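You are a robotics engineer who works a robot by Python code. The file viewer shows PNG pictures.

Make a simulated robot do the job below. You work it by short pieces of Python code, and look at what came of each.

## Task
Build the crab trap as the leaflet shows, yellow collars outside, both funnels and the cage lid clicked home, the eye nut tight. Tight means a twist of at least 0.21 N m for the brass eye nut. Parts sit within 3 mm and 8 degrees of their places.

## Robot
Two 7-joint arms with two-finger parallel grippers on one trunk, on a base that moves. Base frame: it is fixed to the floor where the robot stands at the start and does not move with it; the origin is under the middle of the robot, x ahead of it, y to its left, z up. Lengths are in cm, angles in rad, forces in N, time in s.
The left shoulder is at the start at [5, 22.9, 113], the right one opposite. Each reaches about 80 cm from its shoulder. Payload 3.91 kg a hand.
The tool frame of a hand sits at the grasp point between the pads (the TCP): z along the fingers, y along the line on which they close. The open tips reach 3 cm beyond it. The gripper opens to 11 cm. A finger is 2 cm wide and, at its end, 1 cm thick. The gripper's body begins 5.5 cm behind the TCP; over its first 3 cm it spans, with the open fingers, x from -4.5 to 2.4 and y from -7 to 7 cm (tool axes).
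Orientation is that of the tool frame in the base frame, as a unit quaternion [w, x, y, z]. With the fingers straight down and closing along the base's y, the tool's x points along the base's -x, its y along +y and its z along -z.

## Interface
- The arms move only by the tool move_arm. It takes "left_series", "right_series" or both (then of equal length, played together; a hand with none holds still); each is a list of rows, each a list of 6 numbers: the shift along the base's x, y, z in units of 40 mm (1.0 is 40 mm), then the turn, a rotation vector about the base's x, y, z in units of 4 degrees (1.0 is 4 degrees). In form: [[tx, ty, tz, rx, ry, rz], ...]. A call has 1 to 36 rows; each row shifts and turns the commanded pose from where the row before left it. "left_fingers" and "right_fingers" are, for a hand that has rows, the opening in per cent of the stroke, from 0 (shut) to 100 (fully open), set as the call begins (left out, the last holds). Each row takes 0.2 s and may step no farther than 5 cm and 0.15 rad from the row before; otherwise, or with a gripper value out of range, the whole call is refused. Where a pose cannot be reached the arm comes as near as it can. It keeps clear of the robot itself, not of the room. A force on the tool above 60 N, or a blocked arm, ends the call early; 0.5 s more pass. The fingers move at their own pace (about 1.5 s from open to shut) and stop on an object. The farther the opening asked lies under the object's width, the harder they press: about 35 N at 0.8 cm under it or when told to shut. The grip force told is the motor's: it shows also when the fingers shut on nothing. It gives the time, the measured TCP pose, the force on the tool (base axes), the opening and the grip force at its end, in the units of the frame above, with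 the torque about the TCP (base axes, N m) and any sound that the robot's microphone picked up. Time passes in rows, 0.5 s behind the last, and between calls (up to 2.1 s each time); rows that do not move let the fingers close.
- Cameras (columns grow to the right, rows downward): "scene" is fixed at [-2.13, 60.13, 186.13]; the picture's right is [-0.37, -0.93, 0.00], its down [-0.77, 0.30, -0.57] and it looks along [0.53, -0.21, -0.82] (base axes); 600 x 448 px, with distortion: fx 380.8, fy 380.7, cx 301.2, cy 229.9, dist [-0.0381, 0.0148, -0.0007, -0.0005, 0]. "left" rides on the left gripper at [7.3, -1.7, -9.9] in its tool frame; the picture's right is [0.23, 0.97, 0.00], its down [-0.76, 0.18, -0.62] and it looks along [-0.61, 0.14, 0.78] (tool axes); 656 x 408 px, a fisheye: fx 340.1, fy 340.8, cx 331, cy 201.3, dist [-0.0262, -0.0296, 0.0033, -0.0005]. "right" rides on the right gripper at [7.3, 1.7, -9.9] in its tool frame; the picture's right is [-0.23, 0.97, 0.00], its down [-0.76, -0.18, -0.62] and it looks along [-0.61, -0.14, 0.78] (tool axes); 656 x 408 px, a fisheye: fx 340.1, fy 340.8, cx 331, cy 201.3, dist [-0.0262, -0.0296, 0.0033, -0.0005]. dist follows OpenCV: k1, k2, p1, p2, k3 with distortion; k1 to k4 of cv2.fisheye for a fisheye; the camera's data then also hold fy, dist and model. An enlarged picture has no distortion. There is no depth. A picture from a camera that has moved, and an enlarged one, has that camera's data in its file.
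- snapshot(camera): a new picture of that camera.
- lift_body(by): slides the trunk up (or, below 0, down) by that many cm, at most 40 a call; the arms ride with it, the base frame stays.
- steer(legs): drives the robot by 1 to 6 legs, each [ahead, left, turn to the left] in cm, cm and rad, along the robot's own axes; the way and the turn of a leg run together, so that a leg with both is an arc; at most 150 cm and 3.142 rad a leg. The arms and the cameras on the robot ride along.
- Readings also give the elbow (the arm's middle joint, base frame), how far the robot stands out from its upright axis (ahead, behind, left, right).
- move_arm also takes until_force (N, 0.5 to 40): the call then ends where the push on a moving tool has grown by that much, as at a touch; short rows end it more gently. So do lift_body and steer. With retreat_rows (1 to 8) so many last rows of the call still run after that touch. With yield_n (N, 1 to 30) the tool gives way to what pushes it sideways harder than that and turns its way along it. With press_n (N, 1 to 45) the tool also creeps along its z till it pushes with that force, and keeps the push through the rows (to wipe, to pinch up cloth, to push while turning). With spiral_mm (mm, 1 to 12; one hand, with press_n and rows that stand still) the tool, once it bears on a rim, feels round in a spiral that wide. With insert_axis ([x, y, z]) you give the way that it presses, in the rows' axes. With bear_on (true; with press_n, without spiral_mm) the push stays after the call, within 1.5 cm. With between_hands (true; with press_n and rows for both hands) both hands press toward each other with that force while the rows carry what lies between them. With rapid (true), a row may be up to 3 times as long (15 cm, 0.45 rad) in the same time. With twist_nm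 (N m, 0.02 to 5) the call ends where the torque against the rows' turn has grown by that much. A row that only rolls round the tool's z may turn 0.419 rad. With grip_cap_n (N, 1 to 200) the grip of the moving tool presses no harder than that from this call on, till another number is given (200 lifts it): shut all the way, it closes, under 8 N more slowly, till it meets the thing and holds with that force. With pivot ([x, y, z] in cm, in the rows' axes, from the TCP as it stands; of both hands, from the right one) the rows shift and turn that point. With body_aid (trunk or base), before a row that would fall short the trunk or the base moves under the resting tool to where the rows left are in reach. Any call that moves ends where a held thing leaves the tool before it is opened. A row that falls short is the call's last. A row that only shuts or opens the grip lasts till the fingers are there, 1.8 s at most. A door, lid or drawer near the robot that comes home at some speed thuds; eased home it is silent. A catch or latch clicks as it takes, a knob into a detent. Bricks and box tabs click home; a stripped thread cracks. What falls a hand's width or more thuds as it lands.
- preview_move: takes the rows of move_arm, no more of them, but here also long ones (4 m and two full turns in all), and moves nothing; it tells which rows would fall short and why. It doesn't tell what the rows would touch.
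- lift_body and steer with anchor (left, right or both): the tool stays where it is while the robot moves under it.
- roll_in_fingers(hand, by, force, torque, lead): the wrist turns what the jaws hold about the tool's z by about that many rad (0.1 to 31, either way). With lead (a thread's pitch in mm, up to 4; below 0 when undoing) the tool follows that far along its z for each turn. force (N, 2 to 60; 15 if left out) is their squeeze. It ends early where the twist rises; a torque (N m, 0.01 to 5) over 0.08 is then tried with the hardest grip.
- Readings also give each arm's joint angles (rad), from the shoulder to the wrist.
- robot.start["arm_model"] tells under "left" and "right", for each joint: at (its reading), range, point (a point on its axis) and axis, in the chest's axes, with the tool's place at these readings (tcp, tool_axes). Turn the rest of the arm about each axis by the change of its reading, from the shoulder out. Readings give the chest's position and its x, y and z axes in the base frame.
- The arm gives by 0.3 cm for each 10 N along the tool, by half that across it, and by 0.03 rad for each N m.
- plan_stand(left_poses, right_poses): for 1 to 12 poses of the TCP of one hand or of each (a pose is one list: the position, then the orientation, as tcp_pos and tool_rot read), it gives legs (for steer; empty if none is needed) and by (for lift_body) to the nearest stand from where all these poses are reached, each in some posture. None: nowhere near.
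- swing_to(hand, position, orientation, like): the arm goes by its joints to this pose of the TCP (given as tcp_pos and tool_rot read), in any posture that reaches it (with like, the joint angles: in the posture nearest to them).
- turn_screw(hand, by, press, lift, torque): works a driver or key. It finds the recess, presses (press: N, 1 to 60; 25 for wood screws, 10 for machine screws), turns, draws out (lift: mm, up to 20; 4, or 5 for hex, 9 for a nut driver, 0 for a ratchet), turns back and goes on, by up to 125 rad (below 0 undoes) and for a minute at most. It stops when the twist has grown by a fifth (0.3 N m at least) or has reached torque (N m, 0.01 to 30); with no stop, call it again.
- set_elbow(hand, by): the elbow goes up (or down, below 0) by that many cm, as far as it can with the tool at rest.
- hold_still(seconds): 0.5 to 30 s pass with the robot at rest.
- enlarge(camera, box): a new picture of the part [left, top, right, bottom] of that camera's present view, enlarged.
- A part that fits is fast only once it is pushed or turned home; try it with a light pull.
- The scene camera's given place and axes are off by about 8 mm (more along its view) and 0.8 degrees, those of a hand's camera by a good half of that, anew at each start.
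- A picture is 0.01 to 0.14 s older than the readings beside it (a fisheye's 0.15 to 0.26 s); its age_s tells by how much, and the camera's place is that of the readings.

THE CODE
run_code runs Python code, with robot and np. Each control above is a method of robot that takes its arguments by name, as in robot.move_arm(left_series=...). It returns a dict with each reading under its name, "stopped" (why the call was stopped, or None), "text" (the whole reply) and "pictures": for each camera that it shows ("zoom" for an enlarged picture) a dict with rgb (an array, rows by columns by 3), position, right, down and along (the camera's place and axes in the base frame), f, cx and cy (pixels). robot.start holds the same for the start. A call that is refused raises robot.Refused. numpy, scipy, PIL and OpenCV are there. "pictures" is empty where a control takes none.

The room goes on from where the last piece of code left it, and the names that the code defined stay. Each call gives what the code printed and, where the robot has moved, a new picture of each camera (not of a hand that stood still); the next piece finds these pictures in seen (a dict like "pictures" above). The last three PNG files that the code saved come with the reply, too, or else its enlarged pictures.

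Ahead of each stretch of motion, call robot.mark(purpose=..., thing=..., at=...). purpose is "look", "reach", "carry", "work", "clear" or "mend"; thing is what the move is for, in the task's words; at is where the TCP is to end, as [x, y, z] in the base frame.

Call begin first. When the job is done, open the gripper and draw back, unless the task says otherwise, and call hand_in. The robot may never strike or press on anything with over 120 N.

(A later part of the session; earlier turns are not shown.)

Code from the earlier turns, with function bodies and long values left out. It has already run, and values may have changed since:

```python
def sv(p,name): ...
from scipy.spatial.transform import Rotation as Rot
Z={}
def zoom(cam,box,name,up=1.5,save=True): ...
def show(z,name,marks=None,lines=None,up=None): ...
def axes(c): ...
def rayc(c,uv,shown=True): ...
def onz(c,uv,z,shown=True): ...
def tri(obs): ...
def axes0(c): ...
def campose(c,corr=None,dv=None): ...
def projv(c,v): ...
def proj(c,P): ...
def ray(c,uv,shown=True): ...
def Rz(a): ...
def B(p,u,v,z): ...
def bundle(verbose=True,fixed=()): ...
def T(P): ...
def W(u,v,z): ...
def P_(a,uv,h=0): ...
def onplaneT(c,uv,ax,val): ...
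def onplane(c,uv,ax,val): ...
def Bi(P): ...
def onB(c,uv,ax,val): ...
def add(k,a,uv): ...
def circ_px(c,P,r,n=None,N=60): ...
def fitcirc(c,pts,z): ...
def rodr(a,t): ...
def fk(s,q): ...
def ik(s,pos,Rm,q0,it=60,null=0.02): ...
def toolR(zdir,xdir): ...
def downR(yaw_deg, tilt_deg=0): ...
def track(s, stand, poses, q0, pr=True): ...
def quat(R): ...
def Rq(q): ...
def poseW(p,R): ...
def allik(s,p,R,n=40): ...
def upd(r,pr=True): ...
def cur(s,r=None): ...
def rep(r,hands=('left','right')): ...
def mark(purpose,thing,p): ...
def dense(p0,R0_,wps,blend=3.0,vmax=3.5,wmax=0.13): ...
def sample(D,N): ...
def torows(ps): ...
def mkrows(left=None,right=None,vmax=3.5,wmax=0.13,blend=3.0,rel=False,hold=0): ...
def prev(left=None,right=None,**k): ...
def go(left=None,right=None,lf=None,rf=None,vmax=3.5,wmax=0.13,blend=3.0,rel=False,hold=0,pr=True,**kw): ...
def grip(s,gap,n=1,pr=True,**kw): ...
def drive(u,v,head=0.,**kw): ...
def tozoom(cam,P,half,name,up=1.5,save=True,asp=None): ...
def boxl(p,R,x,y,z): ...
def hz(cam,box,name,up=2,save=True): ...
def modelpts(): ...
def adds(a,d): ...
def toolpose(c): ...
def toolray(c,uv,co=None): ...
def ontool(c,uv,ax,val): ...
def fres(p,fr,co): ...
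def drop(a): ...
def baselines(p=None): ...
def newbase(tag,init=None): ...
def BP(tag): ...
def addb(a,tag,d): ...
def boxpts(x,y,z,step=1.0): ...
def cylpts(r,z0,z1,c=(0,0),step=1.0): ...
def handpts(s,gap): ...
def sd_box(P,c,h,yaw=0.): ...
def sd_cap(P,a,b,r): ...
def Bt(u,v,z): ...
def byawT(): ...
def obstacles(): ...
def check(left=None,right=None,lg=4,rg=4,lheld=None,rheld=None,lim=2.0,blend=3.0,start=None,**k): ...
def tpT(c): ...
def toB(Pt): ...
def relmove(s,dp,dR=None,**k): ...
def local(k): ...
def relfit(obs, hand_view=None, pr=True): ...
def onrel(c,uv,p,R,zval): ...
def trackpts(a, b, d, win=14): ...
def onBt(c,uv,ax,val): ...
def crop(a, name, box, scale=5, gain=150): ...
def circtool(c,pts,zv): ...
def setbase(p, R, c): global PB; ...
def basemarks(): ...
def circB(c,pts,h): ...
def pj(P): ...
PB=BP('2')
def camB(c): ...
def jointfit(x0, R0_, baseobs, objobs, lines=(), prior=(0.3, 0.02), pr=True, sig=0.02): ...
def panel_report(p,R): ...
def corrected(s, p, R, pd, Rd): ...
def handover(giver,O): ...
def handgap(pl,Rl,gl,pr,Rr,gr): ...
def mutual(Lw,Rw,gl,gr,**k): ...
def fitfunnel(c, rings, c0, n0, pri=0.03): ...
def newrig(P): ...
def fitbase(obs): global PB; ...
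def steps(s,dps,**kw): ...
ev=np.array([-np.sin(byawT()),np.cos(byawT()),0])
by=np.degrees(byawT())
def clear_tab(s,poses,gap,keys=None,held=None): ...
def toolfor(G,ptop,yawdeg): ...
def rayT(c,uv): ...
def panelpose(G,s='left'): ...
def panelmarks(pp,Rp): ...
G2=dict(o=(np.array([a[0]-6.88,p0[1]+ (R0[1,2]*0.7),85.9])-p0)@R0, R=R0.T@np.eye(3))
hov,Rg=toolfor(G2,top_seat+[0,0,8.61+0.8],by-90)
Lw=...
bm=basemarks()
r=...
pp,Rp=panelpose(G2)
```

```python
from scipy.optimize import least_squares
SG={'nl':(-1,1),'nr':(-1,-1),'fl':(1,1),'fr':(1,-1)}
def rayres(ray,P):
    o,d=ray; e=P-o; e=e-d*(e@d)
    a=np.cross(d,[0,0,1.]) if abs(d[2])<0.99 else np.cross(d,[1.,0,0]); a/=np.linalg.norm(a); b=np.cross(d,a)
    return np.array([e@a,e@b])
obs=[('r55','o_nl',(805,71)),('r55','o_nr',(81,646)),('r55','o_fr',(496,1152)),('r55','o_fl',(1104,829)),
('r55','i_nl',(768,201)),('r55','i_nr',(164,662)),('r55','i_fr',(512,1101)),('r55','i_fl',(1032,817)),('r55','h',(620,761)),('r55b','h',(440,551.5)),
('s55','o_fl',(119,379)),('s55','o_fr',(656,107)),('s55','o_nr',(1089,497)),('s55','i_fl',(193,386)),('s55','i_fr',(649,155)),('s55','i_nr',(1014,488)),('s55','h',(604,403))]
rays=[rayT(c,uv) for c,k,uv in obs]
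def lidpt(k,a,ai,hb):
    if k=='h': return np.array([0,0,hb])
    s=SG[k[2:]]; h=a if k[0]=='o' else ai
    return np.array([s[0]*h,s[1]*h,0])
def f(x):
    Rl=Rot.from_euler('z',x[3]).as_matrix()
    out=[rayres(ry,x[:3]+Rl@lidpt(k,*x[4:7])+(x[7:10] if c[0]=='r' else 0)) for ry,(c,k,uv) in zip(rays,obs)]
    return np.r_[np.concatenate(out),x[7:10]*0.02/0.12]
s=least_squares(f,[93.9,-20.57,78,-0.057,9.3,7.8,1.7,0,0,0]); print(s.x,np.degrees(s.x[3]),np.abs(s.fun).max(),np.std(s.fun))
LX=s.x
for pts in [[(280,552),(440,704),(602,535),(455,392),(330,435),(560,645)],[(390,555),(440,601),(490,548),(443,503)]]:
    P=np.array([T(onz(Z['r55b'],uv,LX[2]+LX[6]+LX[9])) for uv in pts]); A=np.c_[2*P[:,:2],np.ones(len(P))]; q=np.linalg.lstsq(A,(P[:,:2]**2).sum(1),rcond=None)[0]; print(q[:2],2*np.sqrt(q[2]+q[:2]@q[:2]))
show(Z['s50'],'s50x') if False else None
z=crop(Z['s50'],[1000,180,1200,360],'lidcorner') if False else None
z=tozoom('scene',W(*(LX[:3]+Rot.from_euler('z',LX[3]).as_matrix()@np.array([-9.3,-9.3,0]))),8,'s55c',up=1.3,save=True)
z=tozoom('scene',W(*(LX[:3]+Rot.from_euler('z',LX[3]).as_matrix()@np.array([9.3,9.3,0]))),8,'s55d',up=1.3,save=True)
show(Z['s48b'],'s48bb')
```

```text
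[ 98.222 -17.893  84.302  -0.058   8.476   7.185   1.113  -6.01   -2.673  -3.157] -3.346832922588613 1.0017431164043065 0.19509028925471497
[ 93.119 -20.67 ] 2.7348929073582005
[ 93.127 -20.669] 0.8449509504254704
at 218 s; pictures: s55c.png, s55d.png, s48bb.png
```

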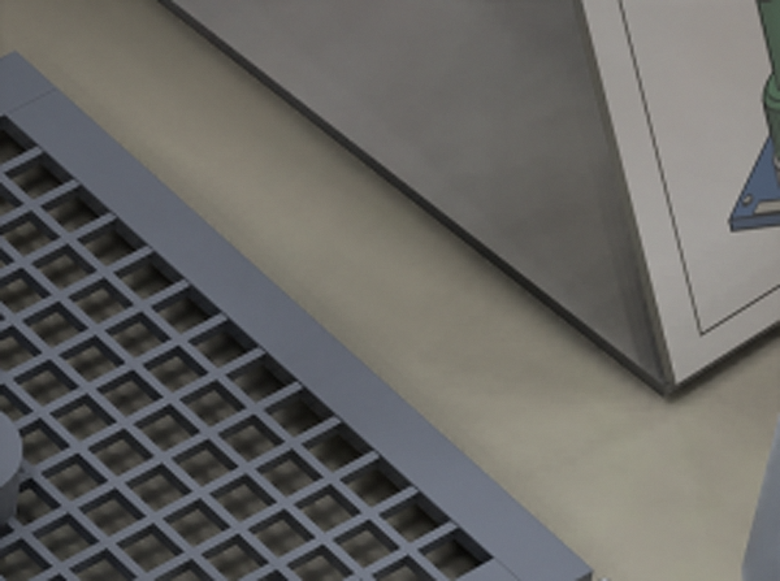

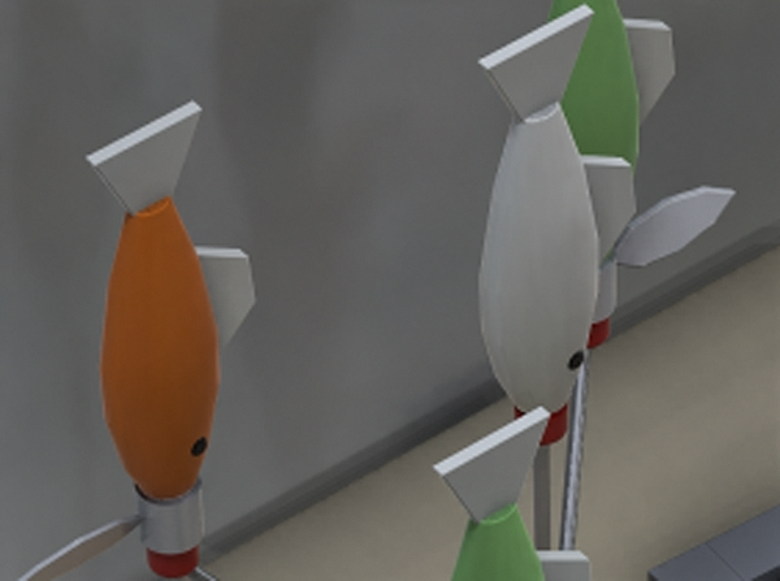

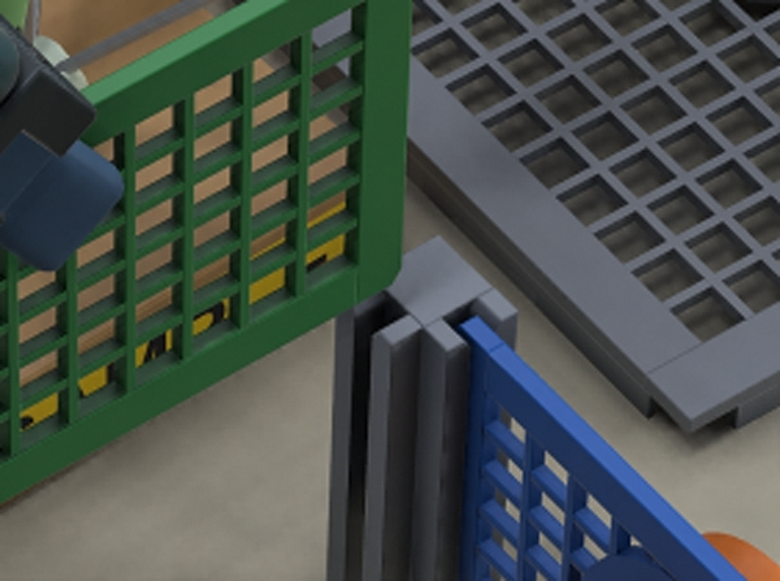

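```python
for (c,k,uv),ry in zip(obs,rays):
    zz=78.0 if k!='h' else 79.7
    o,d=ry
    print(c,k,T(onz(Z[c],uv,zz)), o+d*(zz-o[2])/d[2])
print(Z['r55']['position'],Z['s55']['position'],Z['r55']['up'],Z['s55']['up'])
```

```text
r55 o_nl [ 85.759 -11.319  78.   ] [ 84.456 -10.997  78.   ]
r55 o_nr [ 84.713 -29.628  78.   ] [ 83.387 -29.697  78.   ]
r55 o_fr [103.051 -30.771  78.   ] [102.117 -30.865  78.   ]
r55 o_fl [104.098 -12.351  78.   ] [103.186 -12.052  78.   ]
r55 i_nl [ 87.09  -12.811  78.   ] [ 85.815 -12.522  78.   ]
r55 i_nr [ 86.183 -28.354  78.   ] [ 84.889 -28.396  78.   ]
r55 i_fr [101.776 -29.275  78.   ] [100.815 -29.338  78.   ]
r55 i_fl [102.641 -13.679  78.   ] [101.699 -13.408  78.   ]
r55 h [ 94.188 -20.959  79.7  ] [ 93.167 -20.856  79.7  ]
r55b h [ 94.196 -20.962  79.7  ] [ 93.175 -20.859  79.7  ]
s55 o_fl [103.88  -12.254  78.   ] [112.78  -14.049  78.   ]
s55 o_fr [102.79  -30.655  78.   ] [111.709 -32.122  78.   ]
s55 o_nr [ 84.479 -29.504  78.   ] [ 93.723 -30.991  78.   ]
s55 i_fl [102.44  -13.634  78.   ] [111.365 -15.404  78.   ]
s55 i_fr [101.47  -29.198  78.   ] [110.412 -30.691  78.   ]
s55 i_nr [ 85.958 -28.183  78.   ] [ 95.176 -29.694  78.   ]
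s55 h [ 93.884 -20.56   79.7  ] [102.783 -22.156  79.7  ]
[ 83.25  10.24 109.82] [ -2.13  60.13 186.13] 2 2
at 218 s; pictures: none, as the robot has not moved
```

```python
def rayT(c,uv):
    c=Z[c] if isinstance(c,str) else c
    zc=c['position'][2]
    o=T(onz(c,uv,zc-3)); P=T(onz(c,uv,zc-33)); d=P-o
    return o,d/np.linalg.norm(d)
rays=[rayT(c,uv) for c,k,uv in obs]
s=least_squares(f,[93.9,-20.57,78,-0.057,9.3,7.8,1.7,0,0,0]); print(s.x,np.degrees(s.x[3]),np.abs(s.fun).max(),np.std(s.fun))
LX=s.x
for pts in [[(280,552),(440,704),(602,535),(455,392),(330,435),(560,645)],[(390,555),(440,601),(490,548),(443,503)]]:
    P=np.array([T(onz(Z['r55b'],uv,LX[2]+LX[6]+LX[9])) for uv in pts]); A=np.c_[2*P[:,:2],np.ones(len(P))]; q=np.linalg.lstsq(A,(P[:,:2]**2).sum(1),rcond=None)[0]; print(q[:2],2*np.sqrt(q[2]+q[:2]@q[:2]))
z=tozoom('scene',W(*(LX[:3]+Rot.from_euler('z',LX[3]).as_matrix()@np.array([-9.3,-9.3,0]))),8,'s55c',up=1.3,save=True)
z=tozoom('scene',W(*(LX[:3]+Rot.from_euler('z',LX[3]).as_matrix()@np.array([9.3,9.3,0]))),8,'s55d',up=1.3,save=True)
show(Z['l48'],'l48x')
```

```text
[ 94.267 -20.998  77.886  -0.059   9.189   7.79    1.221   0.137  -0.021   0.125] -3.3822576745454853 0.057196414638093905 0.022689875297033694
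[ 94.393 -21.023] 3.0318566889956164
[ 94.402 -21.022] 0.9366985391302648
at 218 s; pictures: s55c.png, s55d.png, l48x.png
```

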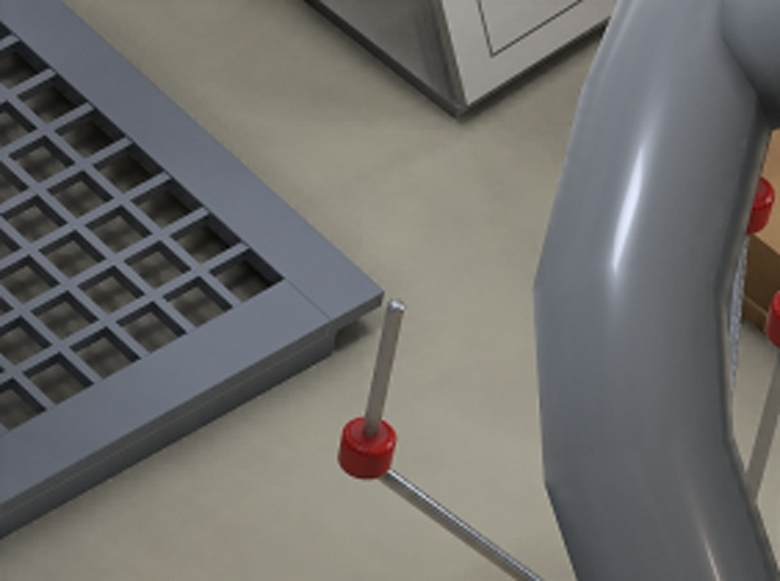

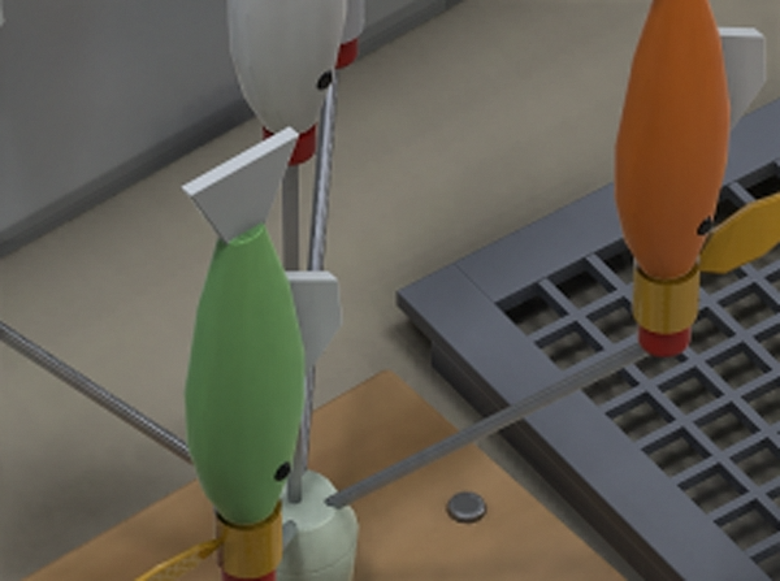

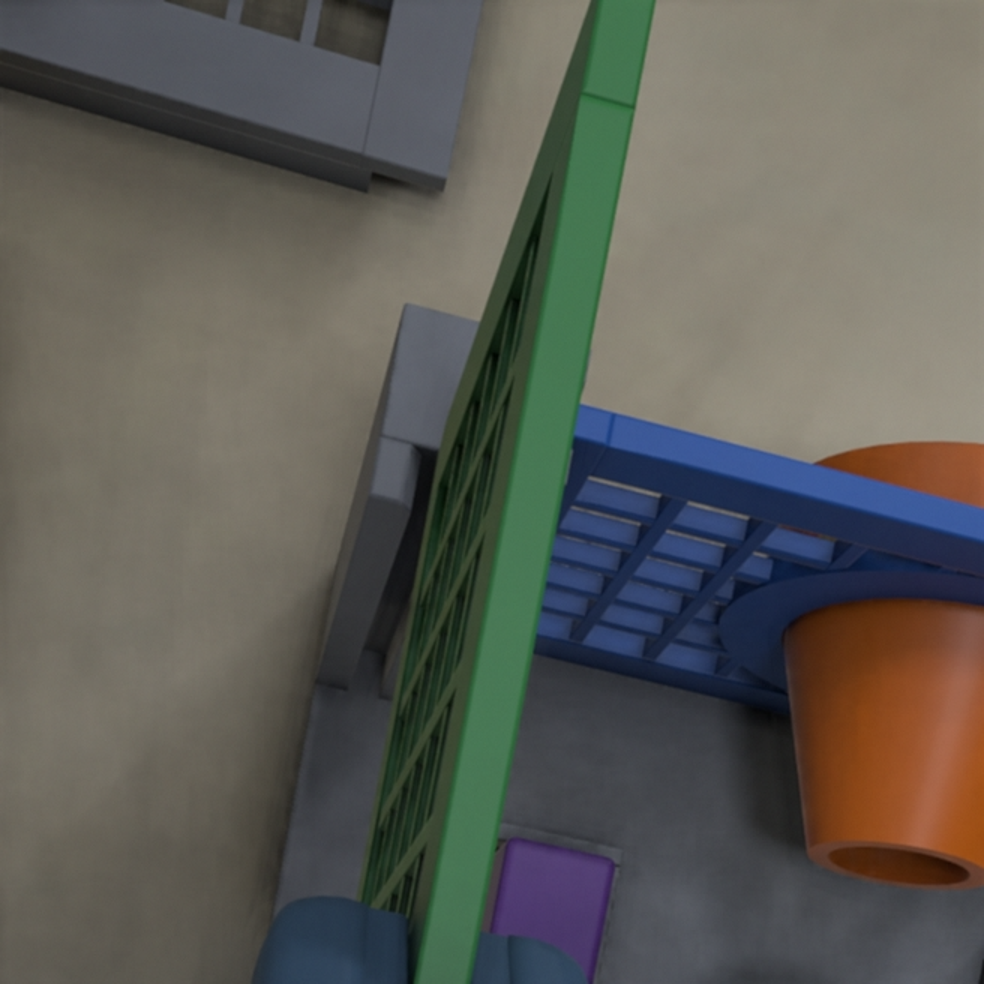

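```python
ly=np.degrees(LX[3]); lc=np.array([94.37,-21.01,77.95])
Rlid=downR(155); pkl=lc+[0,0,3.15]
Rl=Rot.from_euler('z',LX[3]).as_matrix()
pp=np.r_[boxpts((-9.2,9.2),(-9.2,9.2),(-1.0,0))]
heldL=((pp@Rl.T+lc)-pkl)@Rlid
Rf=downR(155+by-ly); ctr=Bt(0,0,0)
pL_,RL_=cur('left')
Lw=[(pL_+[0,0.8,3.5],RL_,1.5),(pL_+[0.5,6,10.],downR(-80,-27),4),(np.array([76,28,100.]),downR(0,-35))]
Rw0=[(np.array([93.0,-22.2,92.]),Rlid,3),(pkl+[0,0,3.5],Rlid,1.5),(pkl+[0,0,1.7],Rlid)]
check(Lw,Rw0+[(pkl,Rlid)],lg=2.4,rg=5.0,lim=2.5); prev(Lw,Rw0+[(pkl,Rlid)])
hovL=np.array([ctr[0],ctr[1],76.86+12.44+3.0+0.3+3.15])
Rw1=[(pkl+[0,0,1.5],Rlid,0.8),(np.array([92.2,-23.6,86.]),Rlid,2),(np.array([91.5,-23.6,100.]),Rlid,3),(np.array([79.0,-22.5,101.5]),Rf,3),(np.array([ctr[0],-8,101.]),Rf,3),(np.array([ctr[0],ctr[1]-1.5,99]),Rf,1.5),(hovL,Rf)]
try:
    check(None,Rw1,rg=3.0,rheld=heldL,lim=2.5,start={'right':(pkl,Rlid)})
except Exception as e: print(e)
prev(None,Rw0+[(pkl,Rlid,0)]+Rw1+[(hovL-[0,0,6.1],Rf)])
print(hovL)
```

```text
left close: []
right close: [('blade2', 2.3, 'cam', [94, -21, 81])]
rows 16 preview: every row is in reach
not enough values to unpack (expected 2, got 1)
rows 27 preview: right hand would fall short: row 25, 26, 27 (row 25: the arm would meet the other arm; short by 3.4 cm and 0.0 rad; the last pose is in reach with the trunk moved by 5.0 cm; with body_aid the robot looks for a place from which the rows are in reach)
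[78.133  3.907 95.75 ]
at 218 s; pictures: scene
```

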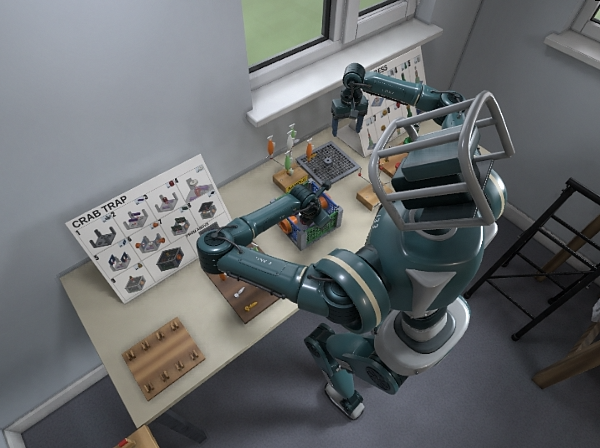

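```python
mark('clear','second green panel',np.array([76,28,100.]))
r=grip('left',2.4)
mark('reach','cage lid',pkl)
r=go(Lw,Rw0,rf=5.0,hold=2)
z=hz('right',[200,0,460,220],'r56',up=1.8,save=True)
z=tozoom('scene',B(PB,0,0,6),48,'s56',up=2,save=True)
check(None,[(pkl,Rlid,0)]+Rw1,rg=3.0,rheld=heldL,lim=2.5)
prev(None,[(pkl,Rlid,0)]+Rw1+[(hovL-[0,0,6.1],Rf)])
```

```text
t 218.8 stopped: None chest [ 33.896   4.952 112.58 ]
 left: p[70.14  4.3  86.81] x[-0.043 -0.905  0.424] z[-0.02  -0.424 -0.906] F[-0.2  0.1 -0.3] M[-0.    0.02  0.  ] gap 2.39 grip 0.0 q[ 1.48  0.52 -1.77  2.01 -1.69  0.95 -0.13] el[ 67.  42. 110.]
 | left joints allow a turn about the tool's z of: [2.793, -3.142]
t 222.5 stopped: None chest [ 34.091   4.874 112.65 ]
 left: p[ 75.97  28.14 100.09] x[0.82  0.006 0.573] z[ 0.573  0.001 -0.82 ] F[-0.3 -0.4 -0.3] M[-0.02 -0.   -0.02] gap 2.39 grip 0.1 q[ 1.73  1.17 -1.63  2.39 -2.04  1.39  1.27] el[ 53.  56. 115.]
 right: p[ 94.38 -21.21  82.68] x[-0.906  0.423  0.   ] z[ 0.  0. -1.] F[-0.  -0.9 -0.3] M[-0.   -0.03 -0.02] gap 4.97 grip 0.1 q[ 1.37  0.51 -1.56  0.92 -1.66  1.4  -2.29] el[ 67. -31. 107.]
 | left joints allow a turn about the tool's z of: [4.363, -1.745] / right joints allow a turn about the tool's z of: [5.236, -0.698]
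right close: [('rod', 2.4, 'held', [78, 4, 96]), ('blade2', 1.5, 'held', [92, -24, 94]), ('blade3', 1.8, 'held', [92, -24, 94]), ('sblock', 2.1, 'held', [94, -21, 81]), ('newrig', 2.3, 'held', [79, -14, 101]), ('earboard', 2.3, 'held', [92, -24, 89]), ('leafE', 2.0, 'held', [91, -24, 99])]
rows 22 preview: every row is in reach
at 223 s; pictures: scene, right, left, r56.png, s56.png
```

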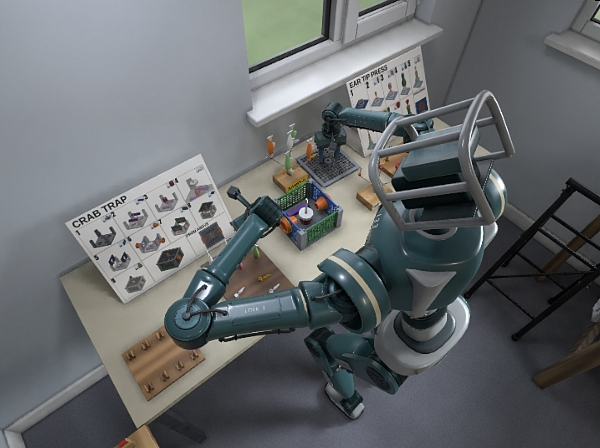

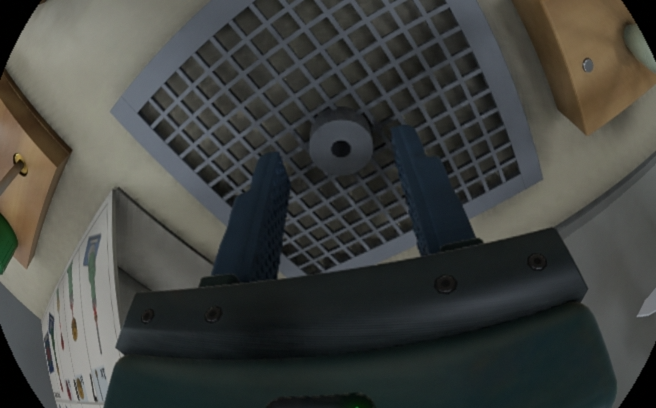

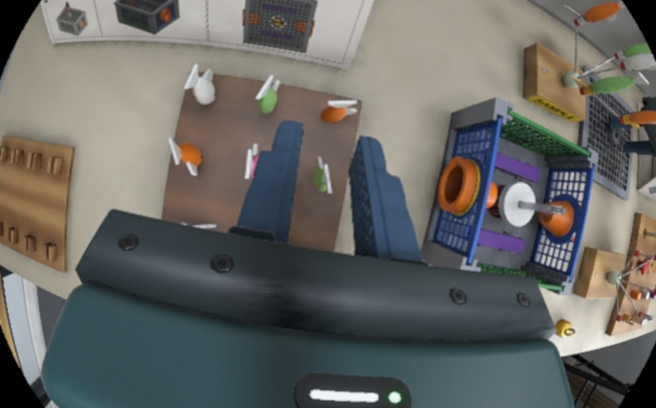

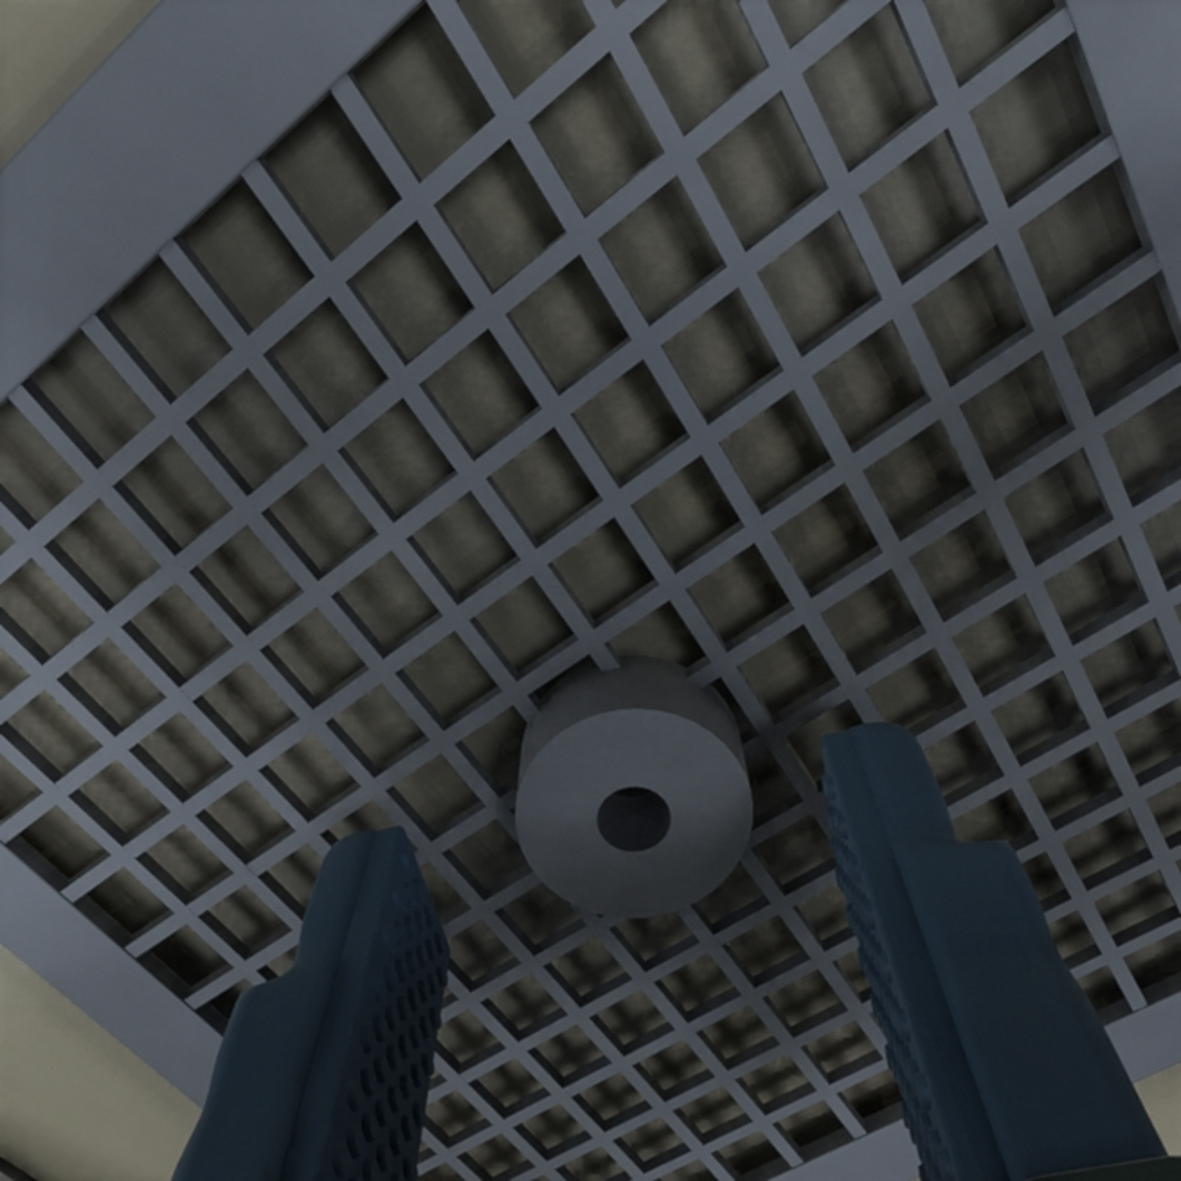

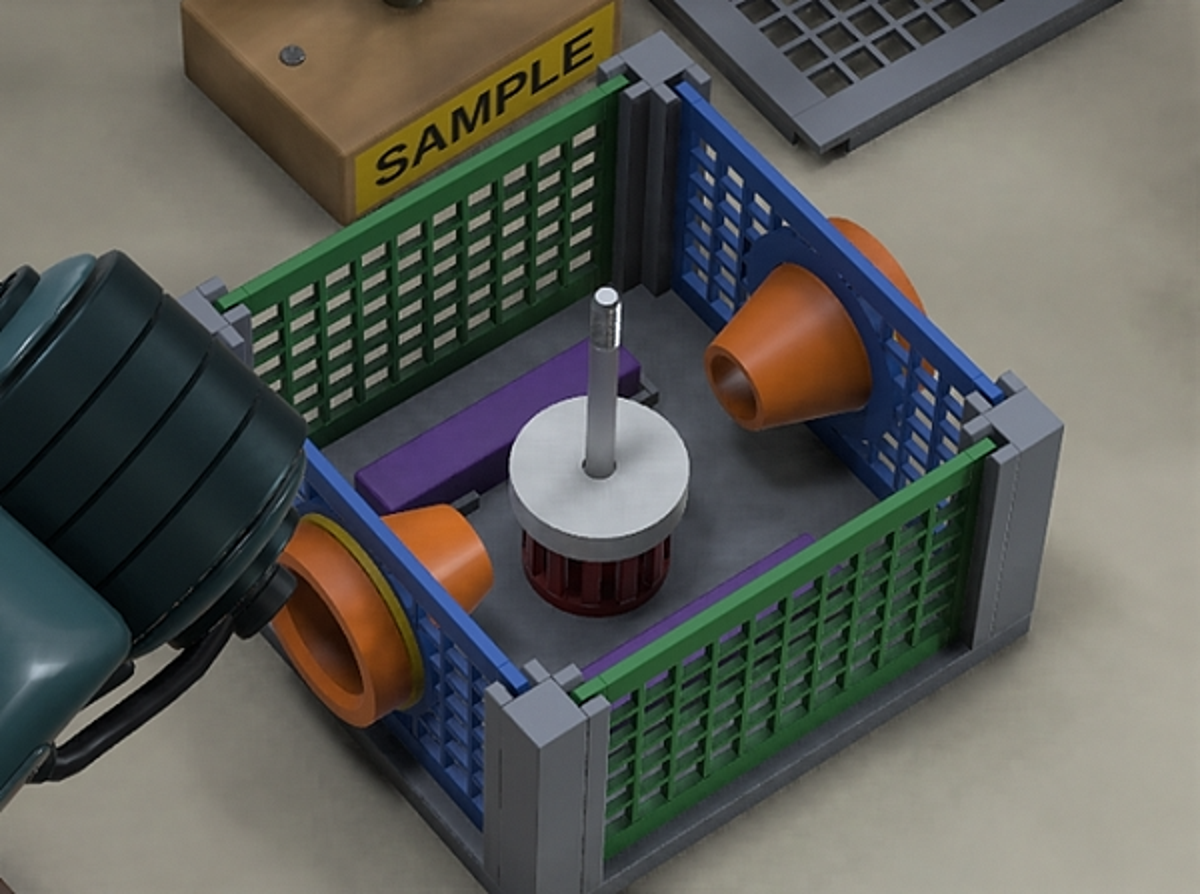

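```python
gp=[(588,637),(418,204),(679,158),(946,109),(172,417),(555,413),(896,301),(846,466),(1053,338),(388,536),(244,648),(116,628),(122,857),(1021,578),(1015,782),(934,633),(380,786)]
def lidfit(picobs,p0,R0,prior=None):
    # picobs: list of (pic, lid point, pixel)
    rays=[rayT(c,uv) for c,P,uv in picobs]
    def g(x):
        Rl=Rot.from_rotvec(x[3:]).as_matrix()@R0
        return np.concatenate([rayres(ry,p0+x[:3]+Rl@np.array(P,float)) for ry,(c,P,uv) in zip(rays,picobs)])
    s=least_squares(g,np.zeros(6),loss='soft_l1',f_scale=0.03)
    return p0+s.x[:3],Rot.from_rotvec(s.x[3:]).as_matrix()@R0,s.fun
po=[]
for uv in gp:
    q=(T(onz(Z['r56'],uv,77.92))-lc)@Rl; idx=np.round(q[:2]/1.2-0.5); P=np.r_[(idx+0.5)*1.2,-0.02]
    print(q[:2].round(2),P[:2],end=' | '); po.append(('r56',P,uv))
po.append(('r56',(0,0,1.22),(634,819)))
pl,Rl2,res=lidfit(po,lc,Rl); print('\n',pl,Rot.from_matrix(Rl2).as_euler('xyz',degrees=True),res.round(2))
p,R=cur('right'); print((pl-p)@R)
```

```text
[-1.87  0.67] [-1.8  0.6] | [-6.62  1.87] [-6.6  1.8] | [-5.42  4.28] [-5.4  4.2] | [-4.26  6.65] [-4.2  6.6] | [-6.64 -1.71] [-6.6 -1.8] | [-4.21  1.86] [-4.2  1.8] | [-3.03  5.5 ] [-3.   5.4] | [-1.84  4.28] [-1.8  4.2] | [-1.74  6.75] [-1.8  6.6] | [-4.25 -0.57] [-4.2 -0.6] | [-4.23 -2.98] [-4.2 -3. ] | [-5.33 -4.11] [-5.4 -4.2] | [-3.  -6.6] [-3.  -6.6] | [0.53 5.43] [0.6 5.4] | [3.09 4.27] [3.  4.2] | [0.55 4.26] [0.6 4.2] | [-1.77 -2.85] [-1.8 -3. ] | 
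 [ 94.346 -20.932  78.006] [-0.467 -0.769 -3.344] [-0.03 -0.05  0.01  0.01  0.    0.01  0.   -0.02 -0.01 -0.01  0.    0.02  0.03  0.01  0.01 -0.01  0.02  0.11 -0.04  0.02 -0.02  0.03  0.1  -0.02 -0.01  0.01
 -0.04 -0.06 -0.01  0.06 -0.01 -0.03  0.09 -0.06  0.02  0.02]
[0.148 0.244 4.674]
at 223 s; pictures: none, as the robot has not moved
```

```python
d=R@np.array([0.15,0.24,0]); d[2]=0
mark('reach','cage lid',p+d-[0,0,1.5])
r=steps('right',[d+[0,0,-0.5],np.array([0,0,-0.5]),np.array([0,0,-0.3]),np.array([0,0,-0.2])],until_force=4)
r=grip('right',0)
z=hz('right',[200,0,460,220],'r57',up=1.8,save=True)
```

```text
t 223.8 stopped: None chest [ 34.1    4.87 112.65]
 left: p[ 75.97  28.12 100.08] x[0.82  0.005 0.572] z[ 0.572 -0.002 -0.82 ] F[-0.5 -0.7 -0.3] M[-0.   -0.04  0.  ] gap 2.39 grip 0.0 q[ 1.73  1.17 -1.63  2.39 -2.04  1.39  1.27] el[ 53.  56. 115.]
 right: p[ 94.41 -20.76  81.26] x[-0.906  0.423  0.   ] z[ 0.  0. -1.] F[ 0.3 -0.2 -0.2] M[ 0.03 -0.02  0.01] gap 4.97 grip 0.2 q[ 1.35  0.49 -1.57  0.9  -1.66  1.37 -2.29] el[ 67. -30. 106.]
 | right joints allow a turn about the tool's z of: [5.236, -0.698]
t 224.5 stopped: None chest [ 34.1    4.87 112.65]
 right: p[ 94.4  -20.77  81.25] x[-0.906  0.423 -0.   ] z[-0.001 -0.002 -1.   ] F[0.2 1.1 1.1] M[-0.03  0.   -0.01] gap 2.86 grip 34.3 q[ 1.35  0.49 -1.57  0.9  -1.66  1.37 -2.29] el[ 67. -30. 106.]
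 | right joints allow a turn about the tool's z of: [5.236, -0.698]
at 225 s; pictures: scene, right, r57.png
```

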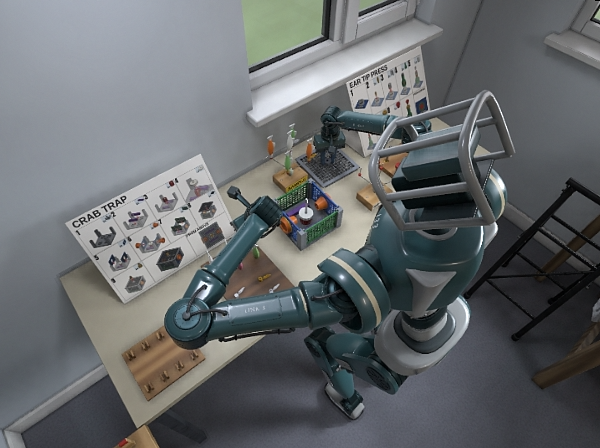

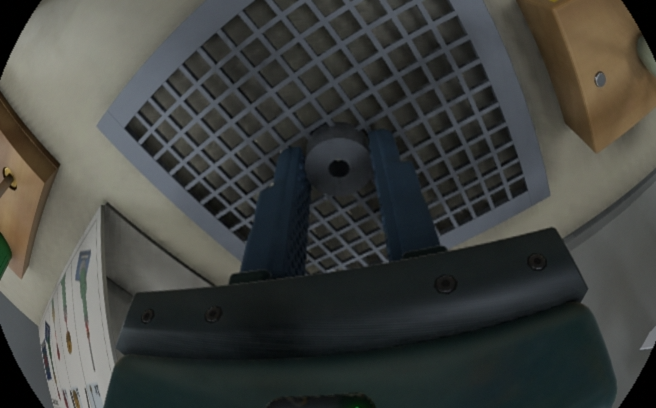

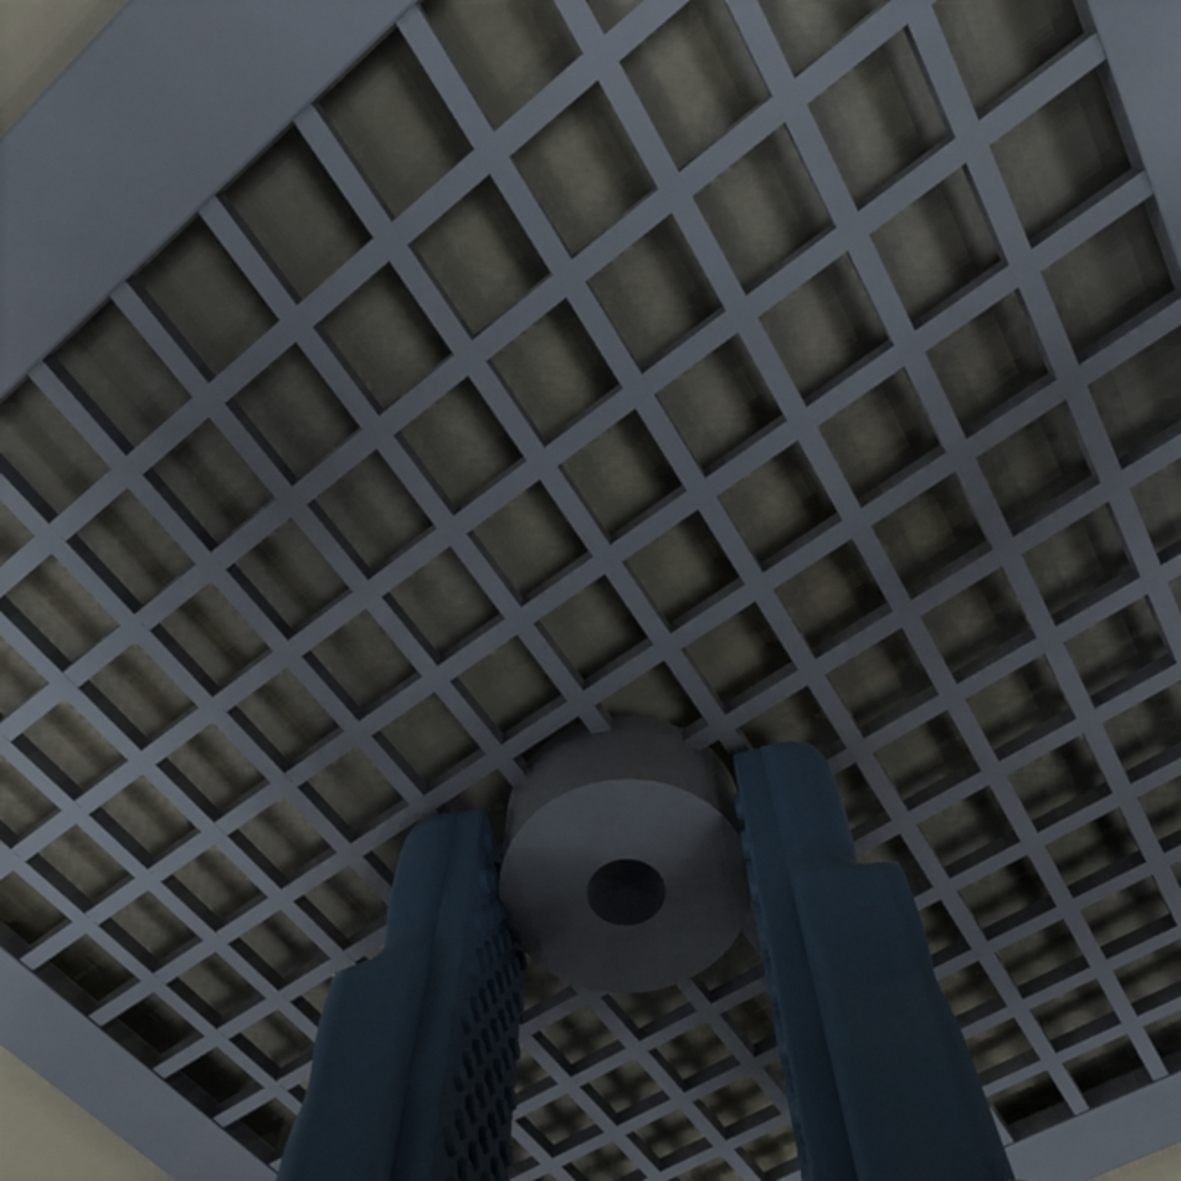

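```python
gp=[(583,698),(391,241),(680,190),(971,137),(129,471),(542,461),(909,343),(855,517),(1073,382),(365,594),(211,712),(1052,640),(296,322),(757,588),(1052,855),(146,885),(72,807)]
po=[]
for uv in gp:
    q=(T(onz(Z['r57'],uv,77.98))-pl)@Rl; idx=np.round(q[:2]/1.2-0.5); P=np.r_[(idx+0.5)*1.2,-0.02]
    print(q[:2].round(2),end=' '); po.append(('r57',P,uv))
po.append(('r57',(0,0,1.22),(626,892)))
pl2,Rl2,res=lidfit(po,pl,Rl); print('\n',pl2,Rot.from_matrix(Rl2).as_euler('xyz',degrees=True),res.round(2))
p0,R0=cur('right')
yl=Rot.from_matrix(Rl2).as_euler('xyz')[2]
GL=dict(o=(pl2-p0)@R0,R=R0.T@Rot.from_euler('z',yl).as_matrix()); print(GL)
hovL,Rf=toolfor(GL,Bt(0,0,12.44+3.0+0.3),by); print(hovL,Rf)
Rw1=[(p0+[0,0,1.5],R0,0.8),(np.array([92.2,-23.6,86.]),Rlid,2),(np.array([91.5,-23.6,100.]),Rlid,3),(np.array([79.0,-22.5,102.]),Rf,3),(np.array([ctr[0],-8,101.5]),Rf,3),(np.array([hovL[0],hovL[1]-1.5,99]),Rf,1.5),(hovL,Rf)]
check(None,Rw1,rg=3.0,rheld=heldL,lim=2.0)
mark('carry','cage lid',hovL-[0,0,6.0])
r=go(right=Rw1,vmax=2.8,hold=2)
z=hz('right',[200,0,460,220],'r58',up=1.8,save=True)
z=tozoom('scene',B(PB,0,0,11),50,'s58',up=2,save=True)
z=tozoom('left',B(PB,0,0,13),70,'l58',up=1.8,save=True)
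```

```text
[-1.85  0.88] [-6.59  2.03] [-5.38  4.46] [-4.23  6.8 ] [-6.58 -1.54] [-4.22  2.04] [-3.05  5.62] [-1.87  4.42] [-1.8   6.81] [-4.21 -0.38] [-4.19 -2.79] [0.6  5.62] [-6.6   0.84] [-1.81  3.19] [3.28 4.54] [-2.97 -5.23] [-4.28 -5.12] 
 [ 94.354 -20.702  78.111] [-0.608 -2.283 -3.239] [ 0.02 -0.08  0.02  0.02  0.04  0.05  0.    0.01  0.02  0.01  0.   -0.    0.01 -0.01 -0.   -0.06 -0.02  0.02 -0.01  0.02 -0.    0.02 -0.01 -0.03  0.    0.02
 -0.03  0.01  0.1   0.12  0.    0.02 -0.07 -0.06  0.   -0.03]
{'o': array([0.074, 0.046, 3.139]), 'R': array([[-0.929,  0.371, -0.   ],
       [ 0.371,  0.929, -0.002],
       [-0.001, -0.002, -1.   ]])}
[78.184  3.84  95.739] [[-0.912  0.411 -0.001]
 [ 0.411  0.912 -0.002]
 [-0.    -0.002 -1.   ]]
right close: [('blade2', 1.5, 'held', [92, -24, 94]), ('blade3', 1.8, 'held', [92, -24, 94]), ('sblock', 1.9, 'held', [94, -21, 81])]
t 229.8 stopped: None chest [ 34.1    4.87 112.63]
 right: p[78.08  3.97 95.84] x[-0.914  0.407  0.   ] z[ 0.001  0.002 -1.   ] F[-0.3 -0.1 -1.3] M[-0.01 -0.02  0.01] gap 2.86 grip 34.8 q[ 1.6   0.29 -1.54  1.63 -1.54  1.6  -1.38] el[ 69. -25. 114.]
 | right joints allow a turn about the tool's z of: [4.363, -1.571]
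at 230 s; pictures: scene, right, r58.png, s58.png, l58.png
```

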